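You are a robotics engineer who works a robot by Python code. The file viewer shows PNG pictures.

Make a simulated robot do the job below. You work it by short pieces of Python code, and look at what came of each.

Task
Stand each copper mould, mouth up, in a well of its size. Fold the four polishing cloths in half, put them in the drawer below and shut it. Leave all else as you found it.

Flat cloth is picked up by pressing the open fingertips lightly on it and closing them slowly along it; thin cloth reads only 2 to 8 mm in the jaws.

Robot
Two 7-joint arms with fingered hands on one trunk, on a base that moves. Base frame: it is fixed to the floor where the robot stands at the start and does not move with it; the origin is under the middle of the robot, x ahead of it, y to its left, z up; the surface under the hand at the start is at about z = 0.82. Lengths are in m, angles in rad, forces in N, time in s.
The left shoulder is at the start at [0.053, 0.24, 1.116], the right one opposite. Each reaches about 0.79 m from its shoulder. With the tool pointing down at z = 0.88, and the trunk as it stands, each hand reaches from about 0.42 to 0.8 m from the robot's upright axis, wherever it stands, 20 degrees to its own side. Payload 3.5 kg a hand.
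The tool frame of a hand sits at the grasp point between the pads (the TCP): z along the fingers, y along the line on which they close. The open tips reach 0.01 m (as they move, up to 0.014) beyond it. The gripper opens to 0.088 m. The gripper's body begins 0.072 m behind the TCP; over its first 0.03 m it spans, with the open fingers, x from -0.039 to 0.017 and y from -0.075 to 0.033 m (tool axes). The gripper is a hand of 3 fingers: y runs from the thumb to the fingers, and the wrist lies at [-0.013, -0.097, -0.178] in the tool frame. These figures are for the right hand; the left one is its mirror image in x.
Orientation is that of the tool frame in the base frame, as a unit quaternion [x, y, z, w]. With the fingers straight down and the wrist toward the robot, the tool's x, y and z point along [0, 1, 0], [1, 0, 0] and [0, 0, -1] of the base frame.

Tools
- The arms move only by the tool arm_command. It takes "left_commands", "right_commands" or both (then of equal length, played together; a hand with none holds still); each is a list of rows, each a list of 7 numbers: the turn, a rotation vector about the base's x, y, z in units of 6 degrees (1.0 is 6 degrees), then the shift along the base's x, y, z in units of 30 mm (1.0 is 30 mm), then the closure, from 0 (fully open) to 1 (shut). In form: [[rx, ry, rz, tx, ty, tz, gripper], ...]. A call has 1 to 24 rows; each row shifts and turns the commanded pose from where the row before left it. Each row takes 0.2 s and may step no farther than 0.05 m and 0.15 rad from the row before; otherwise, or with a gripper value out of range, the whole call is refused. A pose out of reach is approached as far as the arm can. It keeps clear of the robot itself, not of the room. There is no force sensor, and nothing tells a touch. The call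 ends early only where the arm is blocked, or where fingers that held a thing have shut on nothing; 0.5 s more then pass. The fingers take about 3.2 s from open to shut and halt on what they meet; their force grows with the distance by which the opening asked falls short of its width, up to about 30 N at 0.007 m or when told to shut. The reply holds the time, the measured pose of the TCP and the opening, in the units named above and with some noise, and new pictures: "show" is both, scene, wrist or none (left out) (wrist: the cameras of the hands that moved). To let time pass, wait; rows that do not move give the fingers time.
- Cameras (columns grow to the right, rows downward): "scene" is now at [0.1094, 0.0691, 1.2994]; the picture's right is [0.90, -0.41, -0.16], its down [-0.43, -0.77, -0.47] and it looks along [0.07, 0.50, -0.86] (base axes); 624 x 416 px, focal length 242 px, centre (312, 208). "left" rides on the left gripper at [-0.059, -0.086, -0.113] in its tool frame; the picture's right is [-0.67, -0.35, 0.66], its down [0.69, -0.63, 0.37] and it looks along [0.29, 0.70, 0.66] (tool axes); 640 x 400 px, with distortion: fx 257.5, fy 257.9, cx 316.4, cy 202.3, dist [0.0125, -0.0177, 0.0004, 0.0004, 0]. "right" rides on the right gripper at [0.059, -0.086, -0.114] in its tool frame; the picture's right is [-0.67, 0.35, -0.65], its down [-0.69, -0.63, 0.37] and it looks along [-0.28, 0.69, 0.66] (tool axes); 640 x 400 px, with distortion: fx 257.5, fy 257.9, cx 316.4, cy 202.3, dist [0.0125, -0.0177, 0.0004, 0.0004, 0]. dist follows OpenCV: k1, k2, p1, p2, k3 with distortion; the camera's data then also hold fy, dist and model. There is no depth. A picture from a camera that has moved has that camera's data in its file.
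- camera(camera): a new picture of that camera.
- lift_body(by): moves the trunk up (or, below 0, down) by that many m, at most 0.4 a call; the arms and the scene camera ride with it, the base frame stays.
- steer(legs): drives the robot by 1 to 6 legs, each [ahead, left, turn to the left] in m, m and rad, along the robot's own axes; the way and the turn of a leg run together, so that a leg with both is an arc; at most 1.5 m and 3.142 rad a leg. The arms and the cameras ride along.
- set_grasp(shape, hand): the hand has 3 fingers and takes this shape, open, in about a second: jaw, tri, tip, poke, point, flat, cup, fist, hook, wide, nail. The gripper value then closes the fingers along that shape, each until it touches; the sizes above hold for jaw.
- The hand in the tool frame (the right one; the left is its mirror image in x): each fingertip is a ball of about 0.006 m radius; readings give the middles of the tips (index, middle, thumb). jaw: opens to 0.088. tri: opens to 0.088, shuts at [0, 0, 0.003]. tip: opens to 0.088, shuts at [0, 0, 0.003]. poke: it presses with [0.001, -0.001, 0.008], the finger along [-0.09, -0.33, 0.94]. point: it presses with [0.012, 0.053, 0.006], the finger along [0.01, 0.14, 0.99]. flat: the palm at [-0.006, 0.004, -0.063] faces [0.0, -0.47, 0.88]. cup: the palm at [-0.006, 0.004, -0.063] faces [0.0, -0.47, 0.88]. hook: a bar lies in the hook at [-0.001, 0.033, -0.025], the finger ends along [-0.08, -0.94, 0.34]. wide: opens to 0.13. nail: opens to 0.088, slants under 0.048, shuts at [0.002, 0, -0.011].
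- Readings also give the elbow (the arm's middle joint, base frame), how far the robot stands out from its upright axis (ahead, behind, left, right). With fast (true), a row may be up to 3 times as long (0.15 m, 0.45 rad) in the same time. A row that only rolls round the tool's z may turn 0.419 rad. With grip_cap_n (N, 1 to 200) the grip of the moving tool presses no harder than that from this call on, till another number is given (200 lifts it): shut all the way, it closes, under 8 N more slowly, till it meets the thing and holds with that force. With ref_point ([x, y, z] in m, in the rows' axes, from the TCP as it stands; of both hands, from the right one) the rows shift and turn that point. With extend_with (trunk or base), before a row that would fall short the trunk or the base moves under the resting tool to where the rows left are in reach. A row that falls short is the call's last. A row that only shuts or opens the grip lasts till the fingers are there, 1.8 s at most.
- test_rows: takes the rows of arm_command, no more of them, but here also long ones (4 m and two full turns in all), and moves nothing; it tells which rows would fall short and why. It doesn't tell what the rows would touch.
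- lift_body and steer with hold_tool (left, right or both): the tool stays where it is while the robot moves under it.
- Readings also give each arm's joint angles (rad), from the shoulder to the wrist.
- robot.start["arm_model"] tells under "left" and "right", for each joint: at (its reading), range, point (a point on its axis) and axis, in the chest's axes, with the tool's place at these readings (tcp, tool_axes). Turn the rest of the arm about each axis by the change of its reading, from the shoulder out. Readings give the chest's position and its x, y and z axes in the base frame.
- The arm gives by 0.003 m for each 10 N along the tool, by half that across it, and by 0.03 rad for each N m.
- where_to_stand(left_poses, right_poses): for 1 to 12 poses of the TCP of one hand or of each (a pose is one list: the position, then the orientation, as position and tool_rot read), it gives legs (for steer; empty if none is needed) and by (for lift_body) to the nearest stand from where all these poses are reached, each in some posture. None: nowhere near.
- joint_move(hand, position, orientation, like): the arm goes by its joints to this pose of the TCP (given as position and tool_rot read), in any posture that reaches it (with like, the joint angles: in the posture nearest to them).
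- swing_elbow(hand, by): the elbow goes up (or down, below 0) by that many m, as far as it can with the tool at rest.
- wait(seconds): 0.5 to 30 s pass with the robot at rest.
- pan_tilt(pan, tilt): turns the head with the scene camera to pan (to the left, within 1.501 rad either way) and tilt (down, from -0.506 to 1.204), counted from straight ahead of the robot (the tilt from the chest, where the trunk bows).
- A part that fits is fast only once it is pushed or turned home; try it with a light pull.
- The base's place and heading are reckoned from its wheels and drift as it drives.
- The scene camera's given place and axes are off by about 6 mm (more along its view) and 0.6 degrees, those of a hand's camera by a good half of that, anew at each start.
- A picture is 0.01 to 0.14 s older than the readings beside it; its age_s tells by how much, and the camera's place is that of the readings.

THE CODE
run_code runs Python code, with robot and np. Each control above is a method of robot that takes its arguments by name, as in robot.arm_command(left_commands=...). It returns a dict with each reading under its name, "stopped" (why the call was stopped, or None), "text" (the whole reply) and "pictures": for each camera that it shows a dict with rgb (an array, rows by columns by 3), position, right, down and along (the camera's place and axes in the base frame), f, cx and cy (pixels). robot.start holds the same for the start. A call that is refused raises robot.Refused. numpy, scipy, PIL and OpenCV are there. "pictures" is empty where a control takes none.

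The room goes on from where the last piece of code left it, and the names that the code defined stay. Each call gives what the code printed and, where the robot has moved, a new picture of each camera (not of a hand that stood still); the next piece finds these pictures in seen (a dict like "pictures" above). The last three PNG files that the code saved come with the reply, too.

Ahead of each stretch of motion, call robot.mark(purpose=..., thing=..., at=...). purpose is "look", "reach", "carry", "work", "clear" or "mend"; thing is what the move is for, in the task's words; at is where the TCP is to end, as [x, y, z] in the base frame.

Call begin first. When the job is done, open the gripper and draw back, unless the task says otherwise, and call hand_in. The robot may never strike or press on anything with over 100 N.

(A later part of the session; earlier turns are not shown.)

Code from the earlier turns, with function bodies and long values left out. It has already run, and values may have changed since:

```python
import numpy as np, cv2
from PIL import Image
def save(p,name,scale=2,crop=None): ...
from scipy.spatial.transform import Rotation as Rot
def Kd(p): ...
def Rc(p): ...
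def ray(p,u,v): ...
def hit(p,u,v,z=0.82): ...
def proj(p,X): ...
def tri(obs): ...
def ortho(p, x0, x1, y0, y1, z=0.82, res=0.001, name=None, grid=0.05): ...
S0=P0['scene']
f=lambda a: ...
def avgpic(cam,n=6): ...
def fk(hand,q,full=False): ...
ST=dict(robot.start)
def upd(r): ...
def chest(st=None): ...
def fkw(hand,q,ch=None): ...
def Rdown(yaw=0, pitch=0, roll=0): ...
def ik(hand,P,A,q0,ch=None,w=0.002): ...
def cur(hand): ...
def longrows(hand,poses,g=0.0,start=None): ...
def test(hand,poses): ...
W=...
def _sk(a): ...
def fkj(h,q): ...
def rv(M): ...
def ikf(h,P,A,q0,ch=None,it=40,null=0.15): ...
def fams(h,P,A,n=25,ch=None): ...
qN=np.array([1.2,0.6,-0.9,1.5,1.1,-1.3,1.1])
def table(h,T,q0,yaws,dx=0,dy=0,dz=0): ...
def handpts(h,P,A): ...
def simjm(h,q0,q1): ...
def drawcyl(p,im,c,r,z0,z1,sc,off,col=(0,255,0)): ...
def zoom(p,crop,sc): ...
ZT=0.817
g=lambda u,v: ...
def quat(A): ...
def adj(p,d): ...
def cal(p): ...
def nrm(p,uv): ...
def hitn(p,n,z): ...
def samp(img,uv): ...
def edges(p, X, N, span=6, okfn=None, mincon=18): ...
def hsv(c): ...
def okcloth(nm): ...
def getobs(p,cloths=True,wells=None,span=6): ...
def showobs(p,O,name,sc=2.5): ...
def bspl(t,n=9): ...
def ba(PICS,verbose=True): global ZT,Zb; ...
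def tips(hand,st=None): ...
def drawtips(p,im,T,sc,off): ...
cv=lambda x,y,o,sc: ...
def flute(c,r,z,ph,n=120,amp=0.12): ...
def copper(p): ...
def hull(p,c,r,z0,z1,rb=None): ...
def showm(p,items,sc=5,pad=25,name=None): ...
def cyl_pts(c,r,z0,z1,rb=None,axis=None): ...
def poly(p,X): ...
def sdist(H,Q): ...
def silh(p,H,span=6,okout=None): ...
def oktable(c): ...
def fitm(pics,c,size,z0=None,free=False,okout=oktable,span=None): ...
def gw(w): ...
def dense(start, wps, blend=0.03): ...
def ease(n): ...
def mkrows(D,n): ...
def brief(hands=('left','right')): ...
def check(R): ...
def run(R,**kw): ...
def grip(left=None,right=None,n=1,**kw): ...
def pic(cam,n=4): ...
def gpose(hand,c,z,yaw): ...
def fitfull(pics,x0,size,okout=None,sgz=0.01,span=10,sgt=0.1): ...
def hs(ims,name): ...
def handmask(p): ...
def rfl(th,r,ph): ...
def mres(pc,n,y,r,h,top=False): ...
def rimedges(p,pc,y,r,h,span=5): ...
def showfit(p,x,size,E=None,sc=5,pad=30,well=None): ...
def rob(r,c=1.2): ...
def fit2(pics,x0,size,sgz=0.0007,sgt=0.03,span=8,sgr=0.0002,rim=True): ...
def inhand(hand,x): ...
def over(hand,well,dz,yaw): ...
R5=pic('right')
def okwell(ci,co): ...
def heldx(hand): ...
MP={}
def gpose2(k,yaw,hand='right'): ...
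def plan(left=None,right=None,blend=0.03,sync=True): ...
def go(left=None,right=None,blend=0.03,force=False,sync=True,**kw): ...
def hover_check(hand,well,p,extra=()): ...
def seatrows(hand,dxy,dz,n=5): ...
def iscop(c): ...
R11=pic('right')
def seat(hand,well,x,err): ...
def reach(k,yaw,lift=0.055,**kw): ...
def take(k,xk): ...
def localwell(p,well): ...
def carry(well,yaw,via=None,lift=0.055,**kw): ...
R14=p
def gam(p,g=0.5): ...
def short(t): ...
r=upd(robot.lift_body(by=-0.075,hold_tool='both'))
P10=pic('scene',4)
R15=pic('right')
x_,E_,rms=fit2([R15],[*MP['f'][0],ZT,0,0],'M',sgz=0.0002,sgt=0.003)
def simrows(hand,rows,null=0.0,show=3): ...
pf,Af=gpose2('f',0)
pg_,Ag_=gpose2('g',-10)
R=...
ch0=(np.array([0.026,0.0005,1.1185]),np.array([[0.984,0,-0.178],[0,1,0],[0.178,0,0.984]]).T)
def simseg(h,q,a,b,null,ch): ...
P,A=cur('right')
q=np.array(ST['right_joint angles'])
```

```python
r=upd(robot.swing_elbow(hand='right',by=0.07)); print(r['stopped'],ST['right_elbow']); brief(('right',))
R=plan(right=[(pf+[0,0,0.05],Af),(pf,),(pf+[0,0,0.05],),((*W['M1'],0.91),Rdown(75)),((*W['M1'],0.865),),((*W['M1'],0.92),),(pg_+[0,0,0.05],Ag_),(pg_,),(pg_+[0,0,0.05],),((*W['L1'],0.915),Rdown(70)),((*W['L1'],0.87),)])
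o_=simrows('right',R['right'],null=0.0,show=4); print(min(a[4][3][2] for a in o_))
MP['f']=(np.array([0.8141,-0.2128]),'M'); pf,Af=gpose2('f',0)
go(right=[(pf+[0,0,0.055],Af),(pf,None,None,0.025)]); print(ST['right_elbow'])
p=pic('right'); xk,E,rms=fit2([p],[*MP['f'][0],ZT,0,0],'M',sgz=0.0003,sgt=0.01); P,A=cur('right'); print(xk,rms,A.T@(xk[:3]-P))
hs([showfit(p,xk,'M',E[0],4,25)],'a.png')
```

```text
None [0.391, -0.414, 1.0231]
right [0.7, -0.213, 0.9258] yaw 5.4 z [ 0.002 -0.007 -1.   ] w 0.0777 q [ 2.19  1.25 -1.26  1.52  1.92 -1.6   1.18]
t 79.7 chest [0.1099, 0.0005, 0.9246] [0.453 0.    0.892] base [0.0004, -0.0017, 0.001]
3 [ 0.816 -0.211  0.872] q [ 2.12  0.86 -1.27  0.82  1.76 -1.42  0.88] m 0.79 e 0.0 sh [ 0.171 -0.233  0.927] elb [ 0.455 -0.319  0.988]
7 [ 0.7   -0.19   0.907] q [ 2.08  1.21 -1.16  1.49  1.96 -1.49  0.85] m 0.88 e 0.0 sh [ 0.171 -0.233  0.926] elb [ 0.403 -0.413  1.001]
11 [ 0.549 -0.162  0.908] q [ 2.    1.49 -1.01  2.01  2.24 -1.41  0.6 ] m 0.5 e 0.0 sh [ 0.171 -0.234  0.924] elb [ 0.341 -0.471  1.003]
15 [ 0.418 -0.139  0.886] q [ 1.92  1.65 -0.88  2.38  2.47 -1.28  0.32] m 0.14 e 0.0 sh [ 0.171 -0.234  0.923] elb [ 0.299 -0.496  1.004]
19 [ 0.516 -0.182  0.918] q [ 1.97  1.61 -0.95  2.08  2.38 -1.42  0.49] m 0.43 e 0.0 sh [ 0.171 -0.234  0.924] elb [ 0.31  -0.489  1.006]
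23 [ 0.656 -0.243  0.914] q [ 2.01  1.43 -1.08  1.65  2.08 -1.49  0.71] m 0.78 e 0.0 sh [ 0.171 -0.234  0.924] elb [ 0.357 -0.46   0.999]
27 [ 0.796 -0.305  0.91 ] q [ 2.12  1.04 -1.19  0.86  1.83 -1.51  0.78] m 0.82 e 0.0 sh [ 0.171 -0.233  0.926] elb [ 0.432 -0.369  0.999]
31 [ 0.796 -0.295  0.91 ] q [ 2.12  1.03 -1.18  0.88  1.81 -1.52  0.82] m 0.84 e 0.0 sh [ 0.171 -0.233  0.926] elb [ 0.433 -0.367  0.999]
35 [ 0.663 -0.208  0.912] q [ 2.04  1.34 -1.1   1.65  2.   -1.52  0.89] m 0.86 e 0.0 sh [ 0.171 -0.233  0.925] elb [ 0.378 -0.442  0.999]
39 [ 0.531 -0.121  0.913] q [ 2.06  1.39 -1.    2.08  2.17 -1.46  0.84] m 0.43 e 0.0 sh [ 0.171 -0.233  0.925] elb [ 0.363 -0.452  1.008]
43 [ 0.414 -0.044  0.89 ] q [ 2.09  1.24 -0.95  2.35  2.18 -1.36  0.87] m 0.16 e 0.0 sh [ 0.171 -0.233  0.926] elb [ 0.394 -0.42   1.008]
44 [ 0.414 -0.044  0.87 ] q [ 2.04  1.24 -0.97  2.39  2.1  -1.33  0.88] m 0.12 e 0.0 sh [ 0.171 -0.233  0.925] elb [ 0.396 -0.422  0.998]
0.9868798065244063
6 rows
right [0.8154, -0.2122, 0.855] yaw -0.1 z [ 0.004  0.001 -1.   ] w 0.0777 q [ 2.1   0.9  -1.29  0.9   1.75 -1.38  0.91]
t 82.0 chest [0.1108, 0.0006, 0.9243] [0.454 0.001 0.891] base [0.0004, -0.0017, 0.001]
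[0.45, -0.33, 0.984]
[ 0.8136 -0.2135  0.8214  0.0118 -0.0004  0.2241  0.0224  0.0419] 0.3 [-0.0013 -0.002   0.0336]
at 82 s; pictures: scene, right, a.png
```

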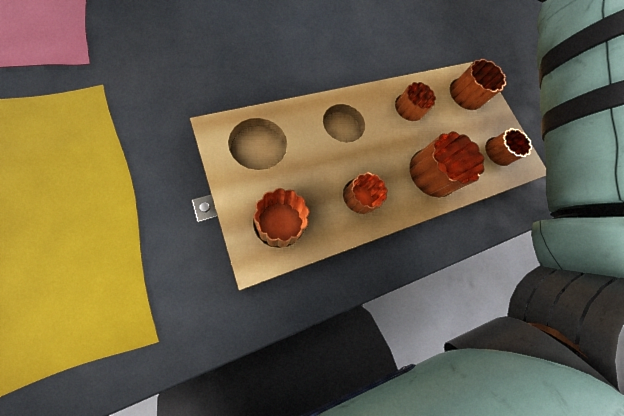

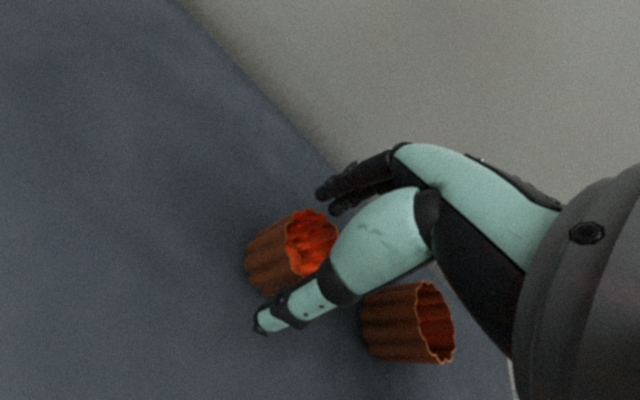

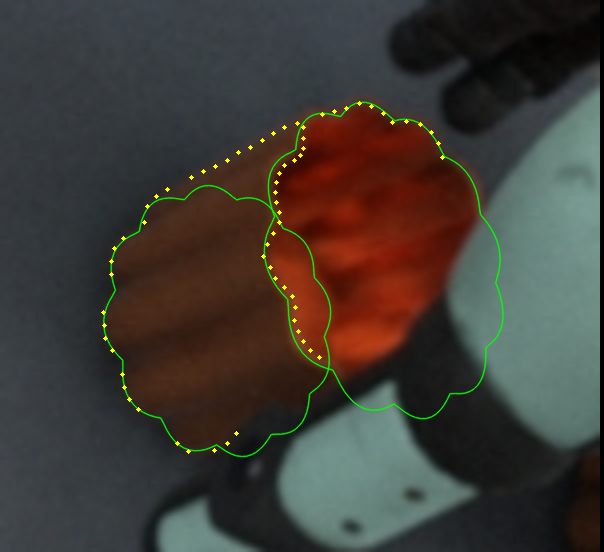

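```python
x_,E_,rms=fit2([p,R14],[*MP['g'][0],ZT,0,0],'L',sgz=0.0002,sgt=0.003); print('g',x_,rms); MP['g']=(x_[:2],'L')
im=take('f',xk)
x,err,im2=carry('M1',75)
print(ST['right_elbow']); hs([im,im2],'a.png')
```

```text
g [ 0.8347 -0.3235  0.8221  0.0072  0.0069  0.2928  0.0265  0.0487] 0.57
right width 0.0368 [[0.0052, 0.0204, 0.003], [-0.0087, 0.0211, 0.0032], [0.0001, -0.0304, 0.0019]]
held [ 0.8132 -0.2129  0.8214  0.035   0.0003  0.2115  0.0225  0.0421] 0.28 (array([-0.0007, -0.0025,  0.0334]), array([-0.0335,  0.0046, -0.9994]))
15 rows
right [0.4181, -0.1352, 0.8847] yaw 74.8 z [ 0.  0. -1.] w 0.0363 q [ 1.93  1.65 -0.88  2.38  2.47 -1.27  0.33]
t 88.9 chest [0.1096, 0.0003, 0.9251] [0.452 0.    0.892] base [0.0004, -0.0017, 0.001]
M1 [ 0.418  -0.1387  0.8515  0.0024  0.0346 -0.0261  0.0227  0.0425] 0.35 err mm [ 0.2953 -0.0919] height 0.0066 pred [0.4075 0.8045]
rim 37 shift mm [-0.1611  0.081 ] 0.023470894299097406
err [ 0.4564 -0.1729]
[0.297, -0.494, 1.007]
at 89 s; pictures: scene, right, a.png
```

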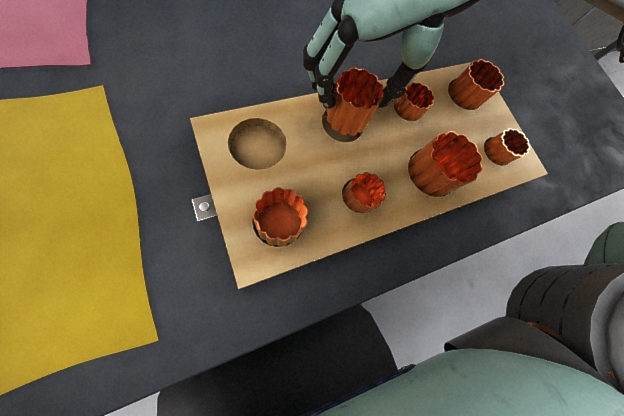

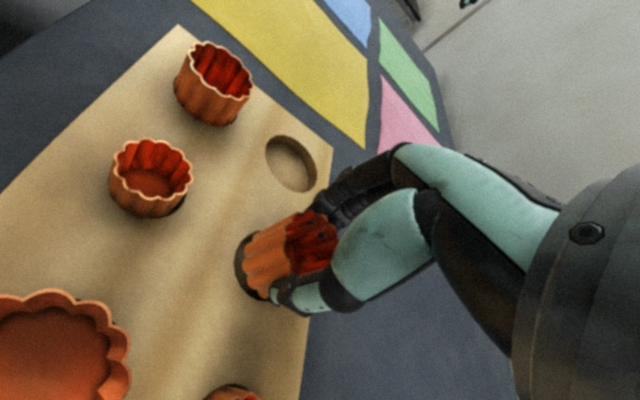

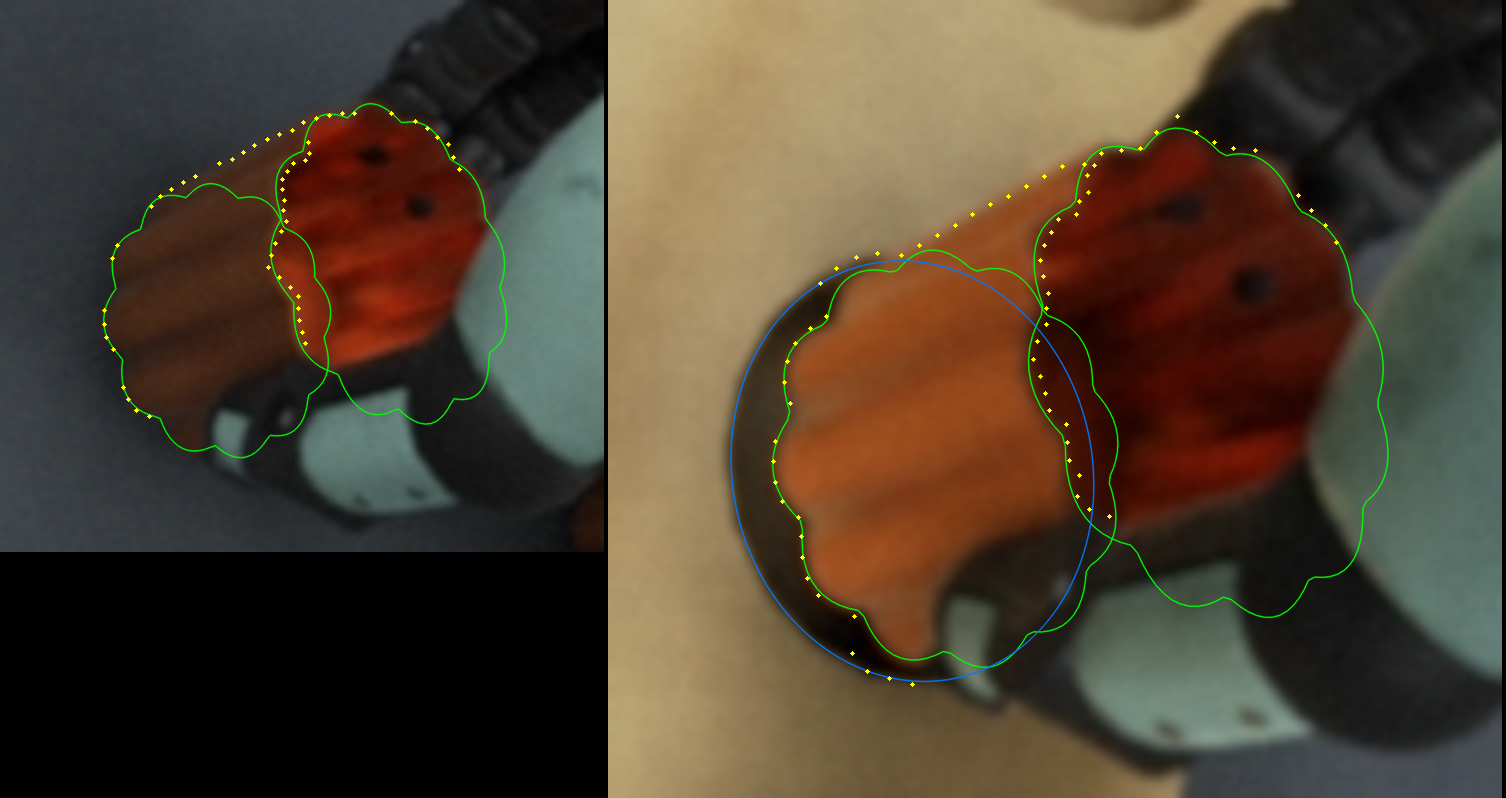

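```python
ims=seat('right','M1',x,err)
p,xk,E,o=reach('g',-5)
print(ST['right_elbow']); hs(ims+[showfit(p,xk,'L',E[0],4,25)],'a.png')
```

```text
right width 0.0626 [[0.0058, 0.037, 0.0034], [-0.009, 0.0369, 0.0029], [0.0, -0.0387, 0.0028]]
TEST: right hand would fall short: row 14 (row 14: the arm is stretched; short by 0.004 m and 0.017 rad; another posture of the arm reaches the last pose; with extend_with the robot looks for a place from which the rows are in reach)
right fingertips at the last pose, as now bent (base frame): [[0.873, -0.32, 0.856], [0.872, -0.334, 0.856], [0.797, -0.319, 0.857]]
Traceback (most recent call last):
  File "code48", line 3, in <module>
    p,xk,E,o=reach('g',-5)
             ~~~~~^^^^^^^^
  File "code31", line 11, in reach
    go(right=[(pr+[0,0,lift],None,None,0.03),(np.r_[pg[:2],max(pg[2]+0.05,0.905)],Ag,gw(min(0.088,2*MS[sz][0]+0.032))),(pg,None,None,0.025)],**kw)
    ~~^^^^^^^^^^^^^^^^^^^^^^^^^^^^^^^^^^^^^^^^^^^^^^^^^^^^^^^^^^^^^^^^^^^^^^^^^^^^^^^^^^^^^^^^^^^^^^^^^^^^^^^^^^^^^^^^^^^^^^^^^^^^^^^^^^^^^^^^^^^^
  File "code28", line 13, in go
    if not force: raise RuntimeError('not in reach')
                  ^^^^^^^^^^^^^^^^^^^^^^^^^^^^^^^^^^
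RuntimeError: not in reach
at 92 s; pictures: scene, right
```

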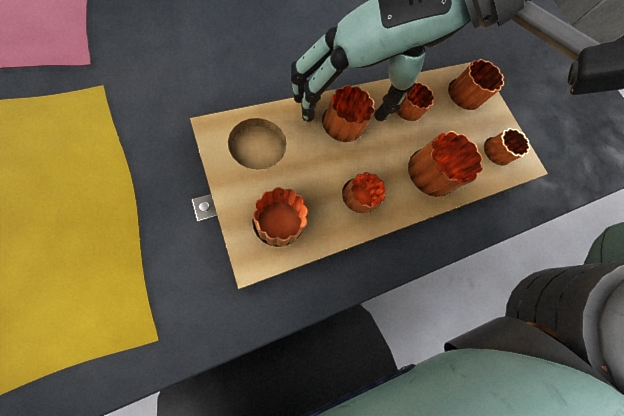

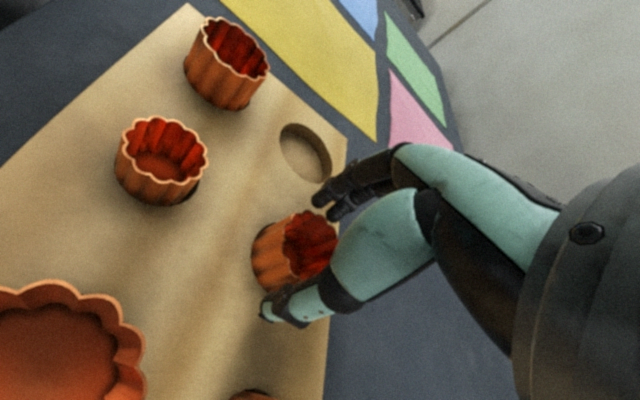

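```python
pg,Ag=gpose2('g',-8); pr=cur('right')[0]
robot.mark(purpose="reach",thing="copper mould",at=pg.tolist())
go(right=[(pr+[0,0,0.055],None,None,0.03),(pg+[-0.005,0,0.046],Rdown(-8,6),0.0),(pg,Ag,None,0.025)],blend=0.022)
p=pic('right'); xk,E,rms=fit2([p],[*MP['g'][0],ZT,0,0],'L',sgz=0.0003,sgt=0.01); P,A=cur('right'); print(xk,rms,A.T@(xk[:3]-P),ST['right_elbow'])
hs([showfit(p,xk,'L',E[0],4,25)],'a.png')
```

```text
16 rows
right [0.8383, -0.3231, 0.8603] yaw -7.9 z [-0.    -0.003 -1.   ] w 0.0876 q [ 2.09  0.85 -1.18  0.47  1.73 -1.38  0.62]
t 95.3 chest [0.1106, 0.0004, 0.9246] [0.454 0.    0.891] base [0.0004, -0.0017, 0.001]
[ 0.8354 -0.324   0.8214  0.0116 -0.0026  0.2704  0.0273  0.048 ] 0.25 [-0.0012 -0.0027  0.0389] [0.454, -0.317, 0.981]
at 95 s; pictures: scene, right, a.png
```

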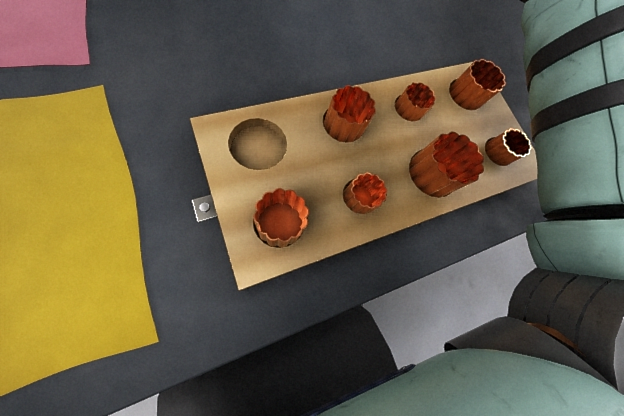

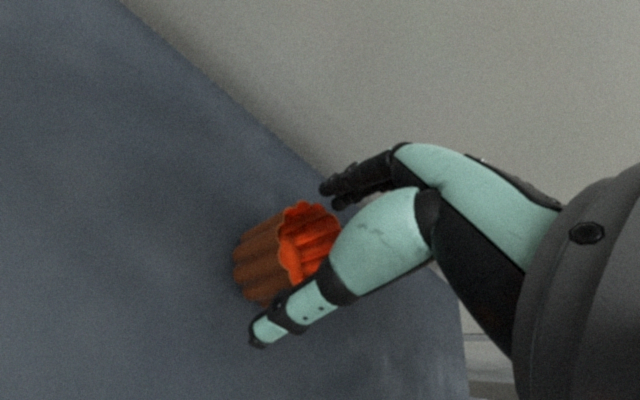

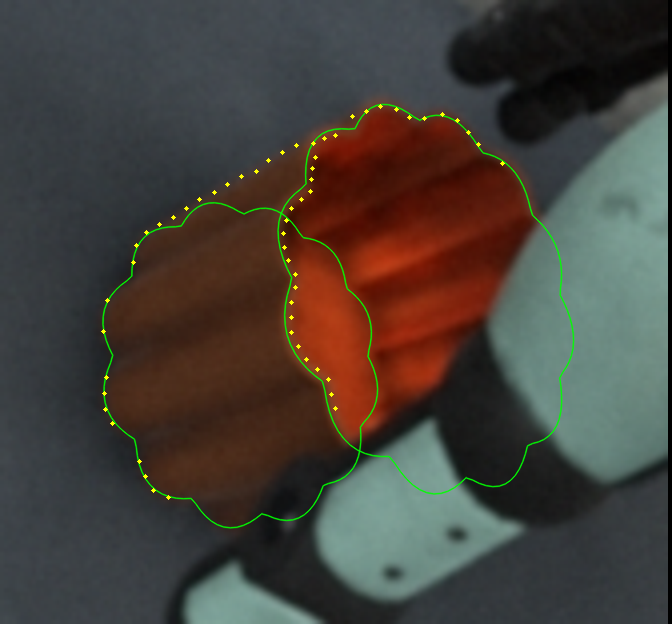

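```python
im=take('g',xk)
pr=cur('right')[0]; ph,Ah=over('right','L1',0.007,70)
robot.mark(purpose="carry",thing="copper mould",at=(ph-[0,0,0.021]).tolist())
go(right=[(pr+[-0.012,0,0.04],None,None,0.025),(ph+[0.02,0,0.03],Ah),(ph,None,None,0.02)])
p=pic('right'); x,E,err=hover_check('right','L1',p); err=x[:2]-localwell(p,'L1'); print('err',err*1e3)
hs([im,showfit(p,x,'L',E[0],6,20,'L1')],'a.png')
```

```text
right width 0.0469 [[0.0051, 0.0258, 0.0032], [-0.0098, 0.0263, 0.0029], [-0.0001, -0.0347, 0.0033]]
held [ 0.8363 -0.3238  0.8214  0.0161 -0.0061  0.26    0.0273  0.048 ] 0.29 (array([-0.0009, -0.0025,  0.0382]), array([-0.0196, -0.0037, -0.9998]))
17 rows
right [0.4095, -0.0413, 0.8892] yaw 69.9 z [ 0.  0. -1.] w 0.0463 q [ 2.12  1.25 -0.96  2.37  2.18 -1.35  0.89]
t 101.7 chest [0.1105, 0.0006, 0.9235] [0.455 0.001 0.891] base [0.0004, -0.0017, 0.001]
L1 [ 0.4097 -0.0445  0.8513 -0.0017  0.0274  0.5736  0.0275  0.0487] 0.34 err mm [-3.8629 -0.4883] height 0.0063 pred [-4.1298  0.0335]
rim 13 shift mm [0.2119 0.4031] 0.028540672578720484
err [-4.0748 -0.8914]
at 102 s; pictures: scene, right, a.png
```

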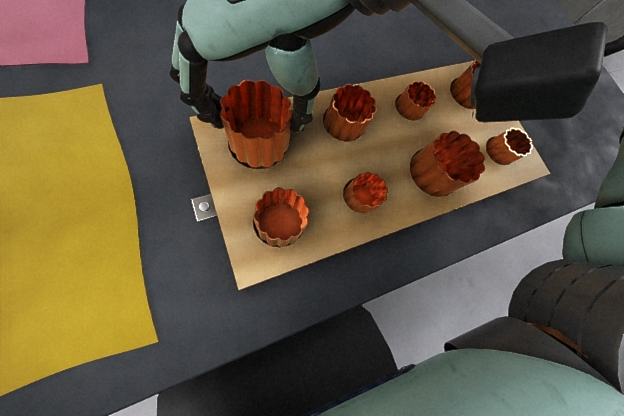

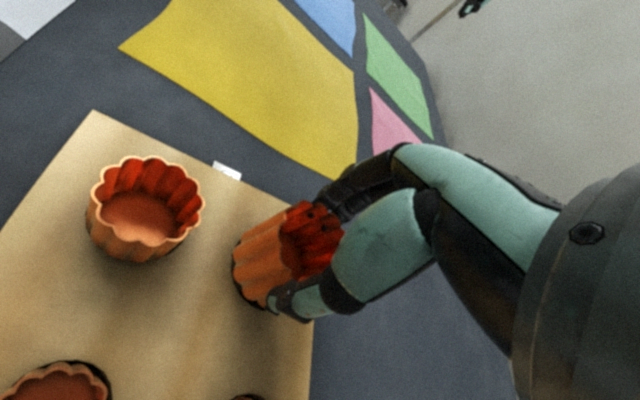

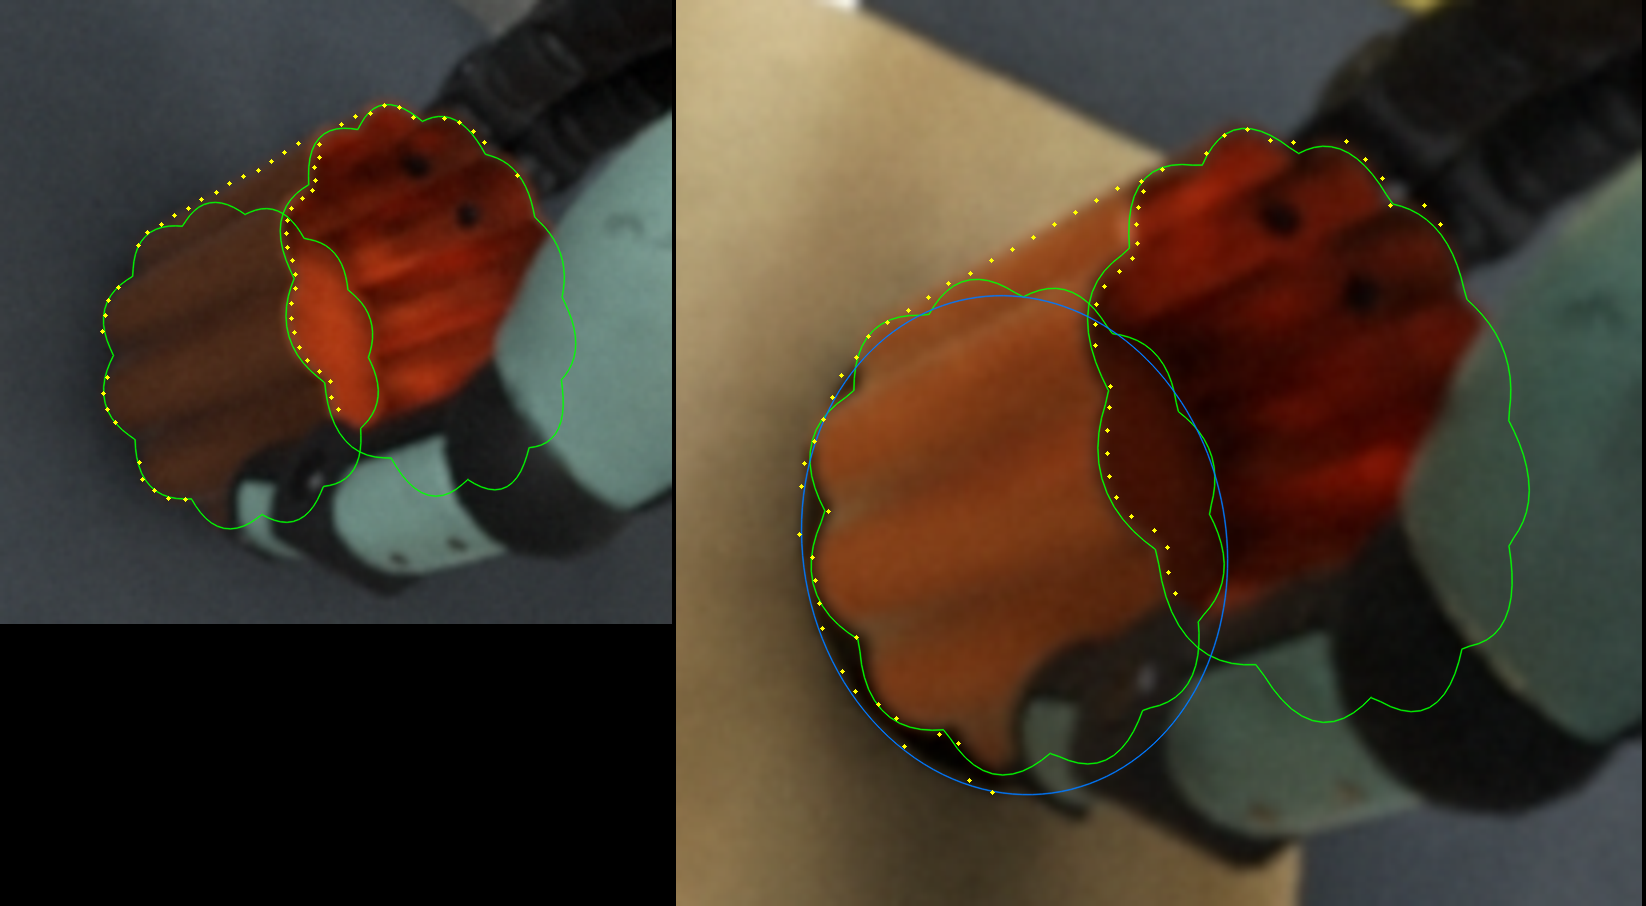

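```python
p0,A0=cur('right'); go(right=[(p0+[0.004,0.0007,-0.002],A0)])
p=pic('right'); x,E,err=hover_check('right','L1',p); err=x[:2]-localwell(p,'L1'); print('err',err*1e3)
im=showfit(p,x,'L',E[0],4,20,'L1')
if np.linalg.norm(err)<0.0015:
    ims=seat('right','L1',x,err); hs([im]+ims,'a.png')
else: hs([im],'a.png')
```

```text
1 rows
right [0.4139, -0.0407, 0.8877] yaw 69.9 z [-0.002  0.    -1.   ] w 0.0462 q [ 2.1   1.25 -0.96  2.36  2.18 -1.35  0.88]
t 102.4 chest [0.1105, 0.0006, 0.9235] [0.455 0.001 0.891] base [0.0004, -0.0017, 0.001]
L1 [ 0.413  -0.0431  0.8497  0.0092  0.0367  0.0454  0.0274  0.0485] 0.32 err mm [-0.5763  0.8934] height 0.0048 pred [0.1951 0.6469]
rim 34 shift mm [0.1118 0.2979] 0.028504640768326633
err [-0.688   0.5954]
right width 0.0714 [[0.0047, 0.0412, 0.0029], [-0.0094, 0.042, 0.0028], [-0.0006, -0.0428, 0.0023]]
at 105 s; pictures: scene, right, a.png
```

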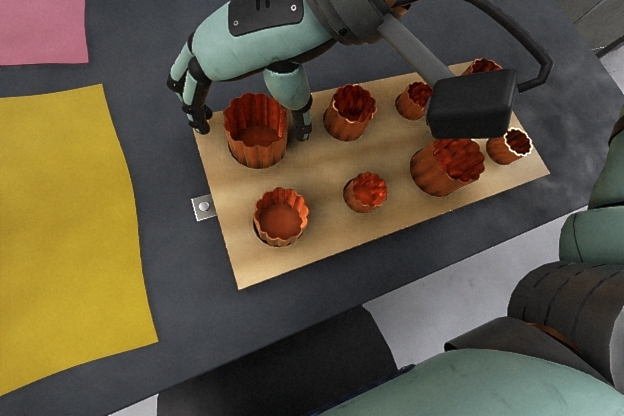

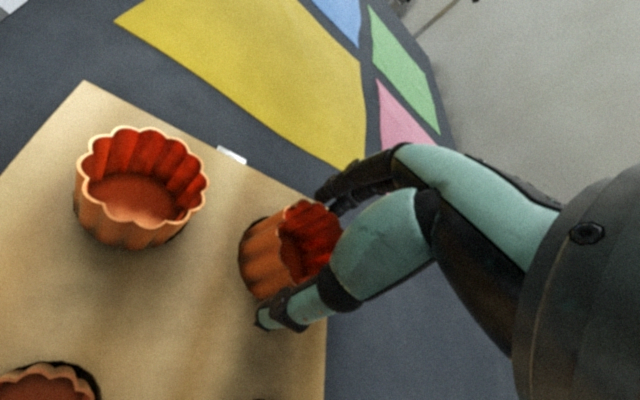

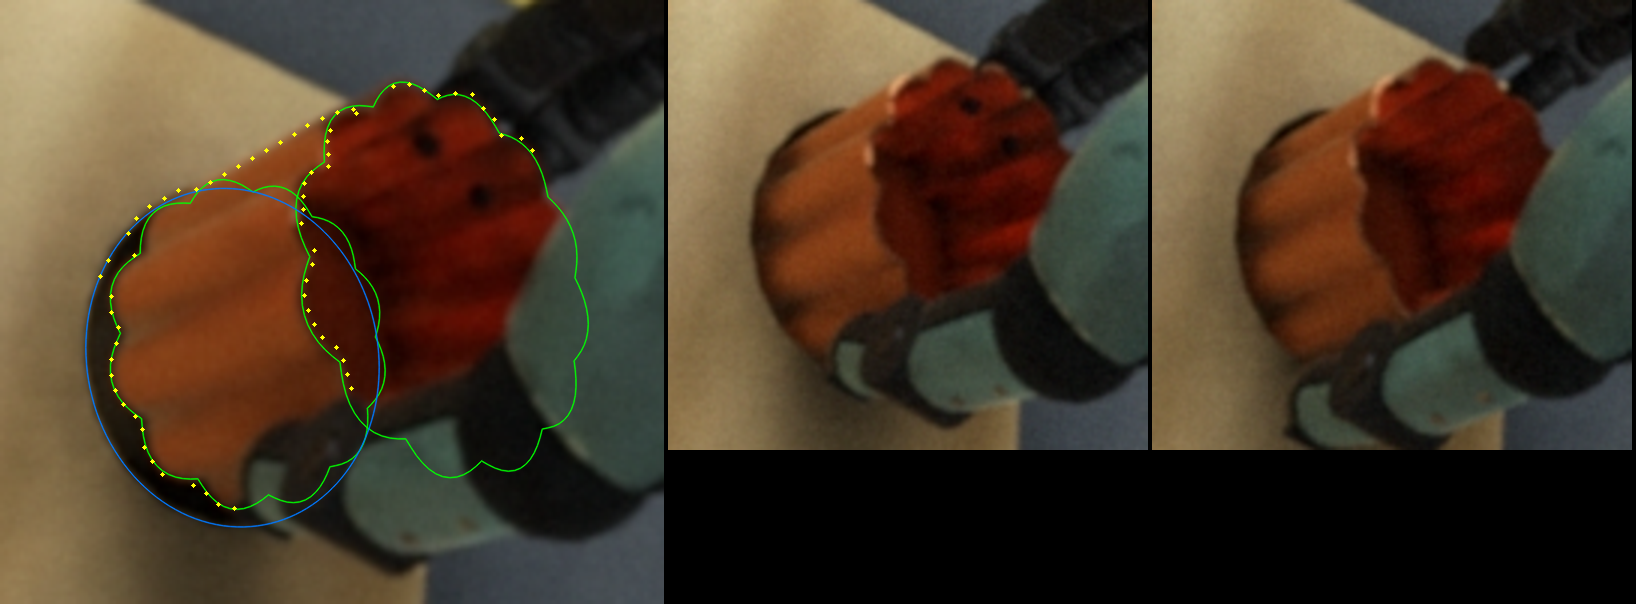

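```python
Ls=np.array([0,-0.04,-0.09,-0.165]); CH=np.array([[0.026,1.118,0.179],[0.0443,1.0741,0.238],[0.0683,1.0169,0.3215],[0.1098,0.9247,0.470]])
cf=[np.polyfit(Ls,CH[:,k],2) for k in range(3)]
def chL(L,base=(0,0,0)):
    x,z,th=[np.polyval(c,L) for c in cf]; Rz=Rot.from_euler('z',base[2]).as_matrix()
    return Rz@np.array([x,0,z])+[base[0],base[1],0],Rz@Rot.from_euler('y',th).as_matrix()
xs=np.arange(0.36,0.80,0.04)
print('            ',' '.join('%5.2f'%x for x in xs))
for L in(-0.05,0,0.05,0.1):
  for z,pitch in((0.83,0),(0.95,0),(0.83,25),(0.72,0),(0.86,0)):
    row=[]
    for x_ in xs:
        q,e,m,pts=ikf('right',(x_,-0.107,z),Rdown(0,pitch),qN,chL(L)); row.append('%5.2f'%m if e<0.002 else '    -')
    print('%5.2f %4.2f %2d'%(L,z,pitch),' '.join(row))
cS0=cal(S0);cR5=cal(R5);cR11=cal(R11)
Image.fromarray(np.hstack([zoom(gam(S0,0.7),(265,95,375,245),7),np.vstack([zoom(gam(R5,0.7),(265,0,335,50),10.5),zoom(gam(R11,0.7),(285,0,355,50),10.5)])])).save('a.png')
ortho(cS0,0.15,0.9,0.0,0.8,z=ZT,res=0.0007,name='b.png')
```

```text
0.36  0.40  0.44  0.48  0.52  0.56  0.60  0.64  0.68  0.72  0.76  0.80
-0.05 0.83  0     -     -  0.13  0.27  0.41  0.57  0.75  0.94  1.03  0.94  0.68     -
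-0.05 0.95  0     -     -  0.11  0.25  0.40  0.56  0.74  0.93  1.08  1.00  0.70     -
-0.05 0.83 25     -     -  0.02  0.13  0.25  0.39  0.53  0.70  0.87  0.99  0.93  0.83
-0.05 0.72  0  0.09  0.19  0.30  0.43  0.57  0.72  0.89  0.99  0.92  0.82  0.16     -
-0.05 0.86  0     -     -  0.10  0.25  0.40  0.56  0.73  0.92  1.05  0.96  0.72     -
 0.00 0.83  0  0.03  0.15  0.28  0.42  0.57  0.73  0.92  1.00  0.91  0.76     -     -
 0.00 0.95  0     -  0.04  0.18  0.32  0.48  0.65  0.83  1.04  1.00  0.90  0.28     -
 0.00 0.83 25  0.01  0.09  0.19  0.31  0.43  0.57  0.72  0.89  0.94  0.88  0.79  0.16
 0.00 0.72  0  0.29  0.39  0.51  0.64  0.78  0.95  0.94  0.86  0.76     -     -     -
 0.00 0.86  0     -  0.10  0.24  0.38  0.53  0.70  0.88  1.02  0.94  0.82     -     -
 0.05 0.83  0  0.20  0.32  0.44  0.59  0.74  0.92  0.96  0.88  0.77     -     -     -
 0.05 0.95  0     -  0.13  0.28  0.43  0.59  0.76  0.96  1.00  0.91  0.64     -     -
 0.05 0.83 25  0.20  0.28  0.38  0.50  0.63  0.77  0.94  0.89  0.82  0.73  0.16     -
 0.05 0.72  0  0.50  0.61  0.73  0.87  0.93  0.88  0.80  0.69     -     -     -     -
 0.05 0.86  0  0.14  0.26  0.39  0.53  0.69  0.86  0.99  0.92  0.82  0.30     -     -
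 0.10 0.83  0  0.37  0.49  0.62  0.77  0.94  0.93  0.85  0.75     -     -     -     -
 0.10 0.95  0  0.12  0.25  0.40  0.55  0.71  0.90  0.99  0.91  0.79     -     -     -
 0.10 0.83 25  0.39  0.48  0.58  0.70  0.84  0.89  0.84  0.77  0.68     -     -     -
 0.10 0.72  0  0.72  0.83  0.92  0.87  0.82  0.74  0.58     -     -     -     -     -
 0.10 0.86  0  0.30  0.42  0.55  0.70  0.86  0.96  0.89  0.80  0.46     -     -     -
at 105 s; pictures: a.png, b.png
```

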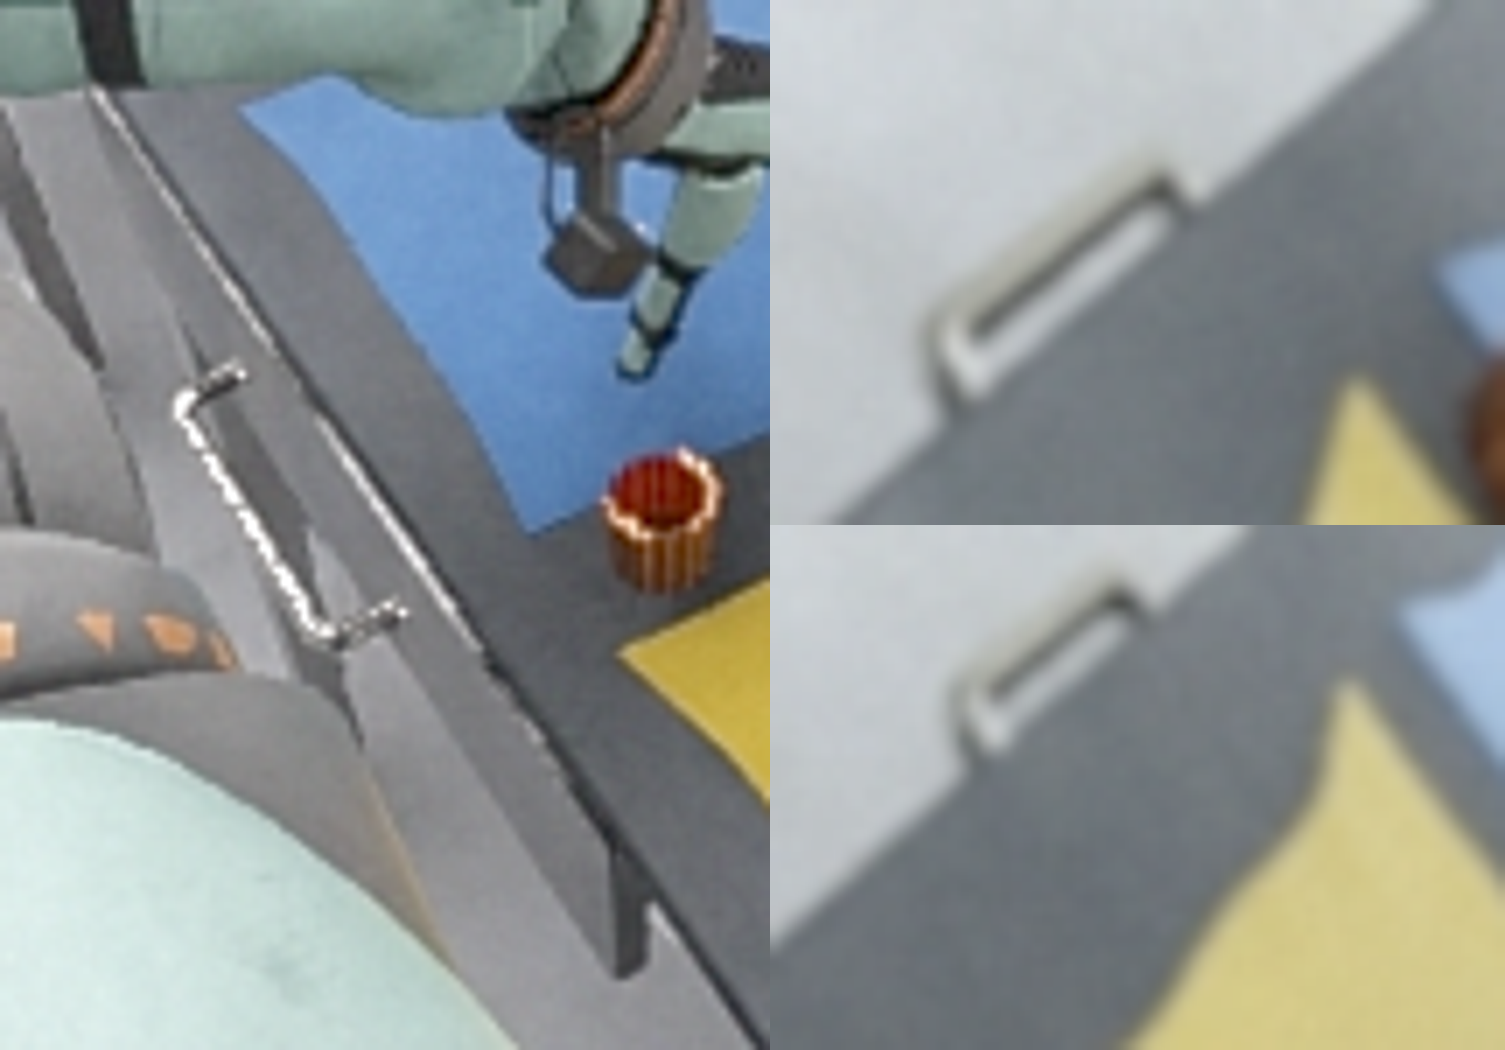

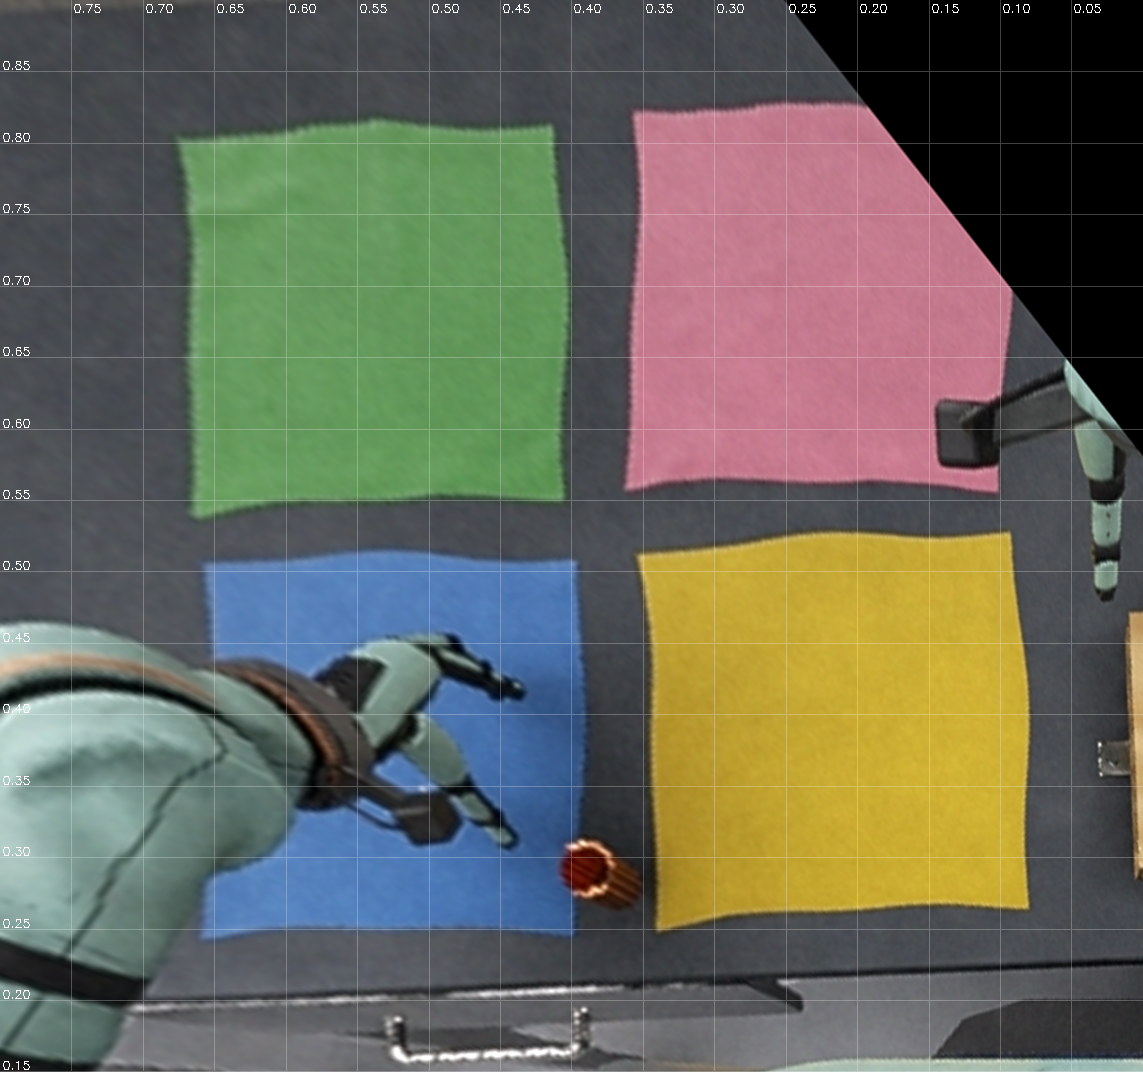

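```python
pr=cur('right')[0]
robot.mark(purpose="clear",thing="copper mould",at=[0.635,-0.107,0.94])
go(right=[(pr+[0,0,0.06],None,None,0.03),((0.635,-0.107,0.94),Rdown(0),gw(0.042))],left=[((0.635,0.125,0.94),Rdown(0),gw(0.042))])
robot.mark(purpose="reach",thing="polishing cloths",at=[0.50,0.115,0.83])
r=upd(robot.lift_body(by=0.165,hold_tool='both')); print(r['stopped']); brief(); print(ST['right_elbow'],ST['left_elbow'],ST['trunk travel left (down, up)'])
P11=pic('scene',4); save(P11,'a.png',4,(200,120,460,320))
```

```text
TEST: left hand would fall short: row 12, 13 (row 12: joint 2 at its end (1 is at the shoulder); short by 0.023 m and 0.035 rad; another posture of the arm reaches the last pose; with extend_with the robot looks for a place from which the rows are in reach)
left fingertips at the last pose, as now bent (base frame): [[0.684, 0.119, 0.938], [0.685, 0.134, 0.937], [0.585, 0.124, 0.939]]
right fingertips at the last pose, as now bent (base frame): [[0.677, -0.103, 0.936], [0.677, -0.118, 0.936], [0.592, -0.108, 0.937]]
Traceback (most recent call last):
  File "code53", line 4, in <module>
    go(right=[(pr+[0,0,0.06],None,None,0.03),((0.635,-0.107,0.94),Rdown(0),gw(0.042))],left=[((0.635,0.125,0.94),Rdown(0),gw(0.042))])
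    ~~^^^^^^^^^^^^^^^^^^^^^^^^^^^^^^^^^^^^^^^^^^^^^^^^^^^^^^^^^^^^^^^^^^^^^^^^^^^^^^^^^^^^^^^^^^^^^^^^^^^^^^^^^^^^^^^^^^^^^^^^^^^^^^^^
  File "code28", line 13, in go
    if not force: raise RuntimeError('not in reach')
                  ^^^^^^^^^^^^^^^^^^^^^^^^^^^^^^^^^^
RuntimeError: not in reach
at 105 s; pictures: scene
```

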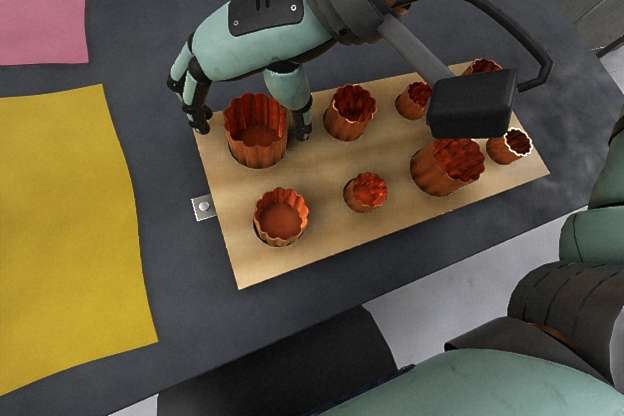

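```python
robot.mark(purpose="clear",thing="copper mould",at=[0.635,-0.107,0.94])
go(right=[(pr+[0,0,0.06],None,None,0.03),((0.635,-0.107,0.94),Rdown(0),gw(0.042))])
robot.mark(purpose="reach",thing="polishing cloths",at=[0.50,0.115,0.83])
r=upd(robot.lift_body(by=0.165,hold_tool='both')); print(r['stopped']); brief(); print(ST['right_elbow'],ST['left_elbow'],ST['trunk travel left (down, up)'])
P11=pic('scene',4); save(P11,'a.png',4,(200,120,460,320))
R=plan(left=[((0.635,0.125,0.94),Rdown(0),gw(0.042))]); print(check(R)); _=simrows('left',R['left'])
```

```text
13 rows
right [0.635, -0.1073, 0.9396] yaw 0.1 z [ 0.  0. -1.] w 0.0416 q [ 2.39  1.11 -1.36  1.73  1.99 -1.78  1.71]
t 108.4 chest [0.1107, 0.0007, 0.9235] [0.455 0.001 0.89 ] base [0.0004, -0.0017, 0.001]
None
left [0.4903, 0.3307, 0.9986] yaw -24.7 z [-0.004  0.002 -1.   ] w 0.0876 q [ 0.76  1.64 -0.38  2.02  1.92 -1.23  0.58]
right [0.6353, -0.1069, 0.9383] yaw 0.2 z [ 0.  0. -1.] w 0.042 q [ 1.77  0.86 -1.53  1.54  1.48 -1.28  1.59]
t 111.5 chest [0.0283, 0.001, 1.1151] [0.183 0.001 0.983] base [0.0004, -0.0017, 0.001]
[0.364, -0.347, 1.17] [0.159, 0.528, 1.146] [-0.196, 0.258]
(True, 'every row is in reach\nleft fingertips at the last pose, as now bent (base frame): [[0.684, 0.119, 0.938], [0.685, 0.134, 0.937], [0.585, 0.124, 0.939]]')
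2 [0.543 0.255 0.977] q [ 1.07  1.29 -0.64  1.95  1.63 -1.49  1.04] m 0.56 e 0.0 sh [0.084 0.236 1.116] elb [0.251 0.488 1.094]
5 [0.604 0.168 0.952] q [ 1.28  0.94 -0.83  1.73  1.42 -1.65  1.38] m 0.79 e 0.0 sh [0.086 0.235 1.119] elb [0.331 0.407 1.07 ]
7 [0.635 0.125 0.94 ] q [ 1.36  0.76 -0.9   1.54  1.33 -1.69  1.48] m 0.97 e 0.0 sh [0.087 0.235 1.121] elb [0.358 0.356 1.065]
at 112 s; pictures: scene, right, a.png
```

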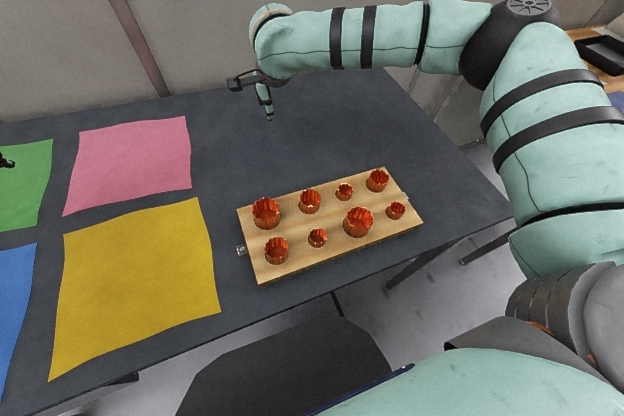

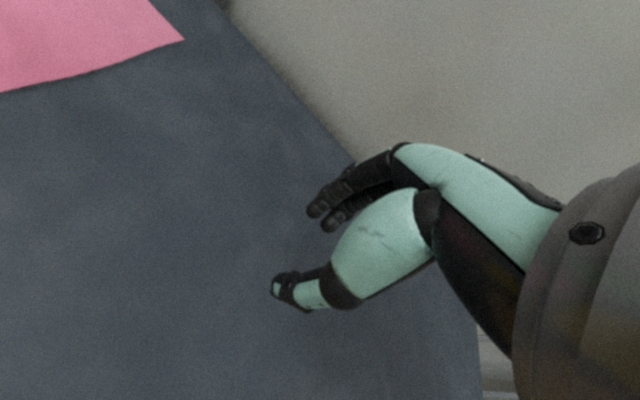

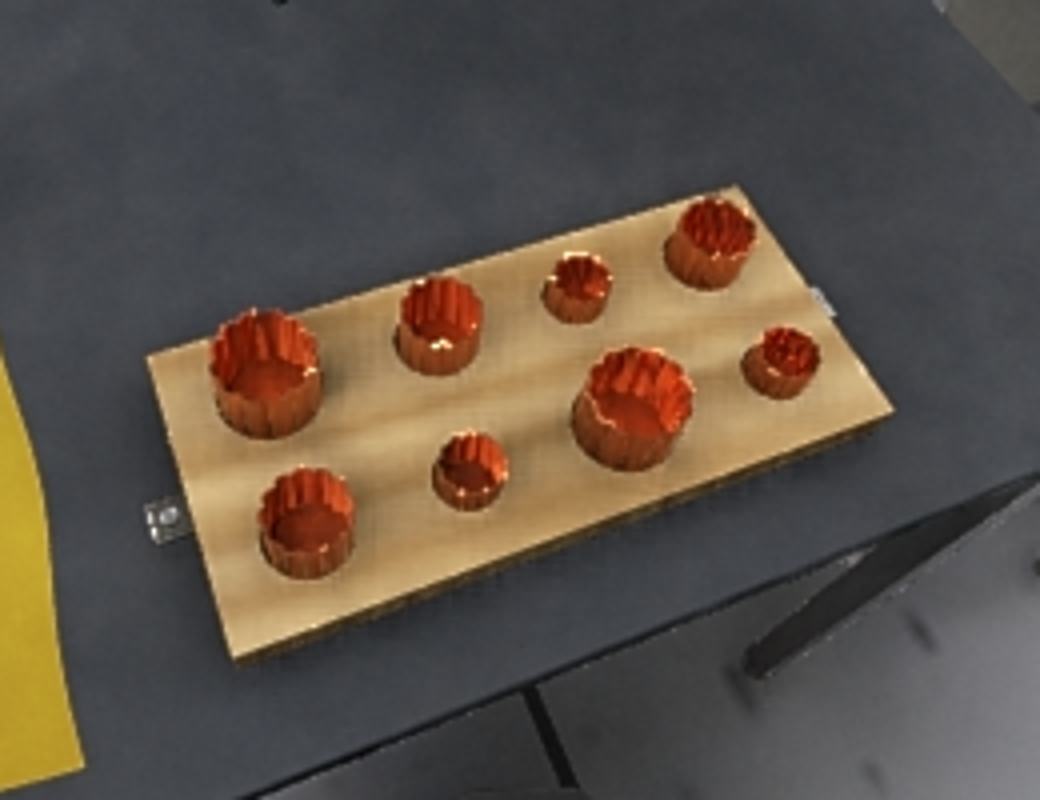

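```python
robot.mark(purpose="reach",thing="polishing cloths",at=[0.50,0.115,0.83])
r=upd(robot.steer(legs=[[-0.143,0.207,0.035]])); print(r['stopped']); brief()
r=upd(robot.pan_tilt(pan=0.0,tilt=0.8))
P12=pic('scene',6); save(P12,'a.png',2.5)
ortho(cal(P12),0.1,0.9,-0.15,0.85,z=ZT,res=0.0008,name='b.png')
```

```text
None
left [0.3382, 0.5544, 0.9992] yaw -23.1 z [-0.003  0.001 -1.   ] w 0.0876 q [ 0.76  1.64 -0.38  2.02  1.92 -1.23  0.58]
right [0.4954, 0.1208, 0.9399] yaw 1.8 z [ 0.001 -0.001 -1.   ] w 0.042 q [ 1.77  0.86 -1.52  1.54  1.48 -1.28  1.59]
t 113.8 chest [-0.1146, 0.2121, 1.1152] [0.182 0.007 0.983] base [-0.1426, 0.2074, 0.026]
at 115 s; pictures: scene, right, left, a.png, b.png
```

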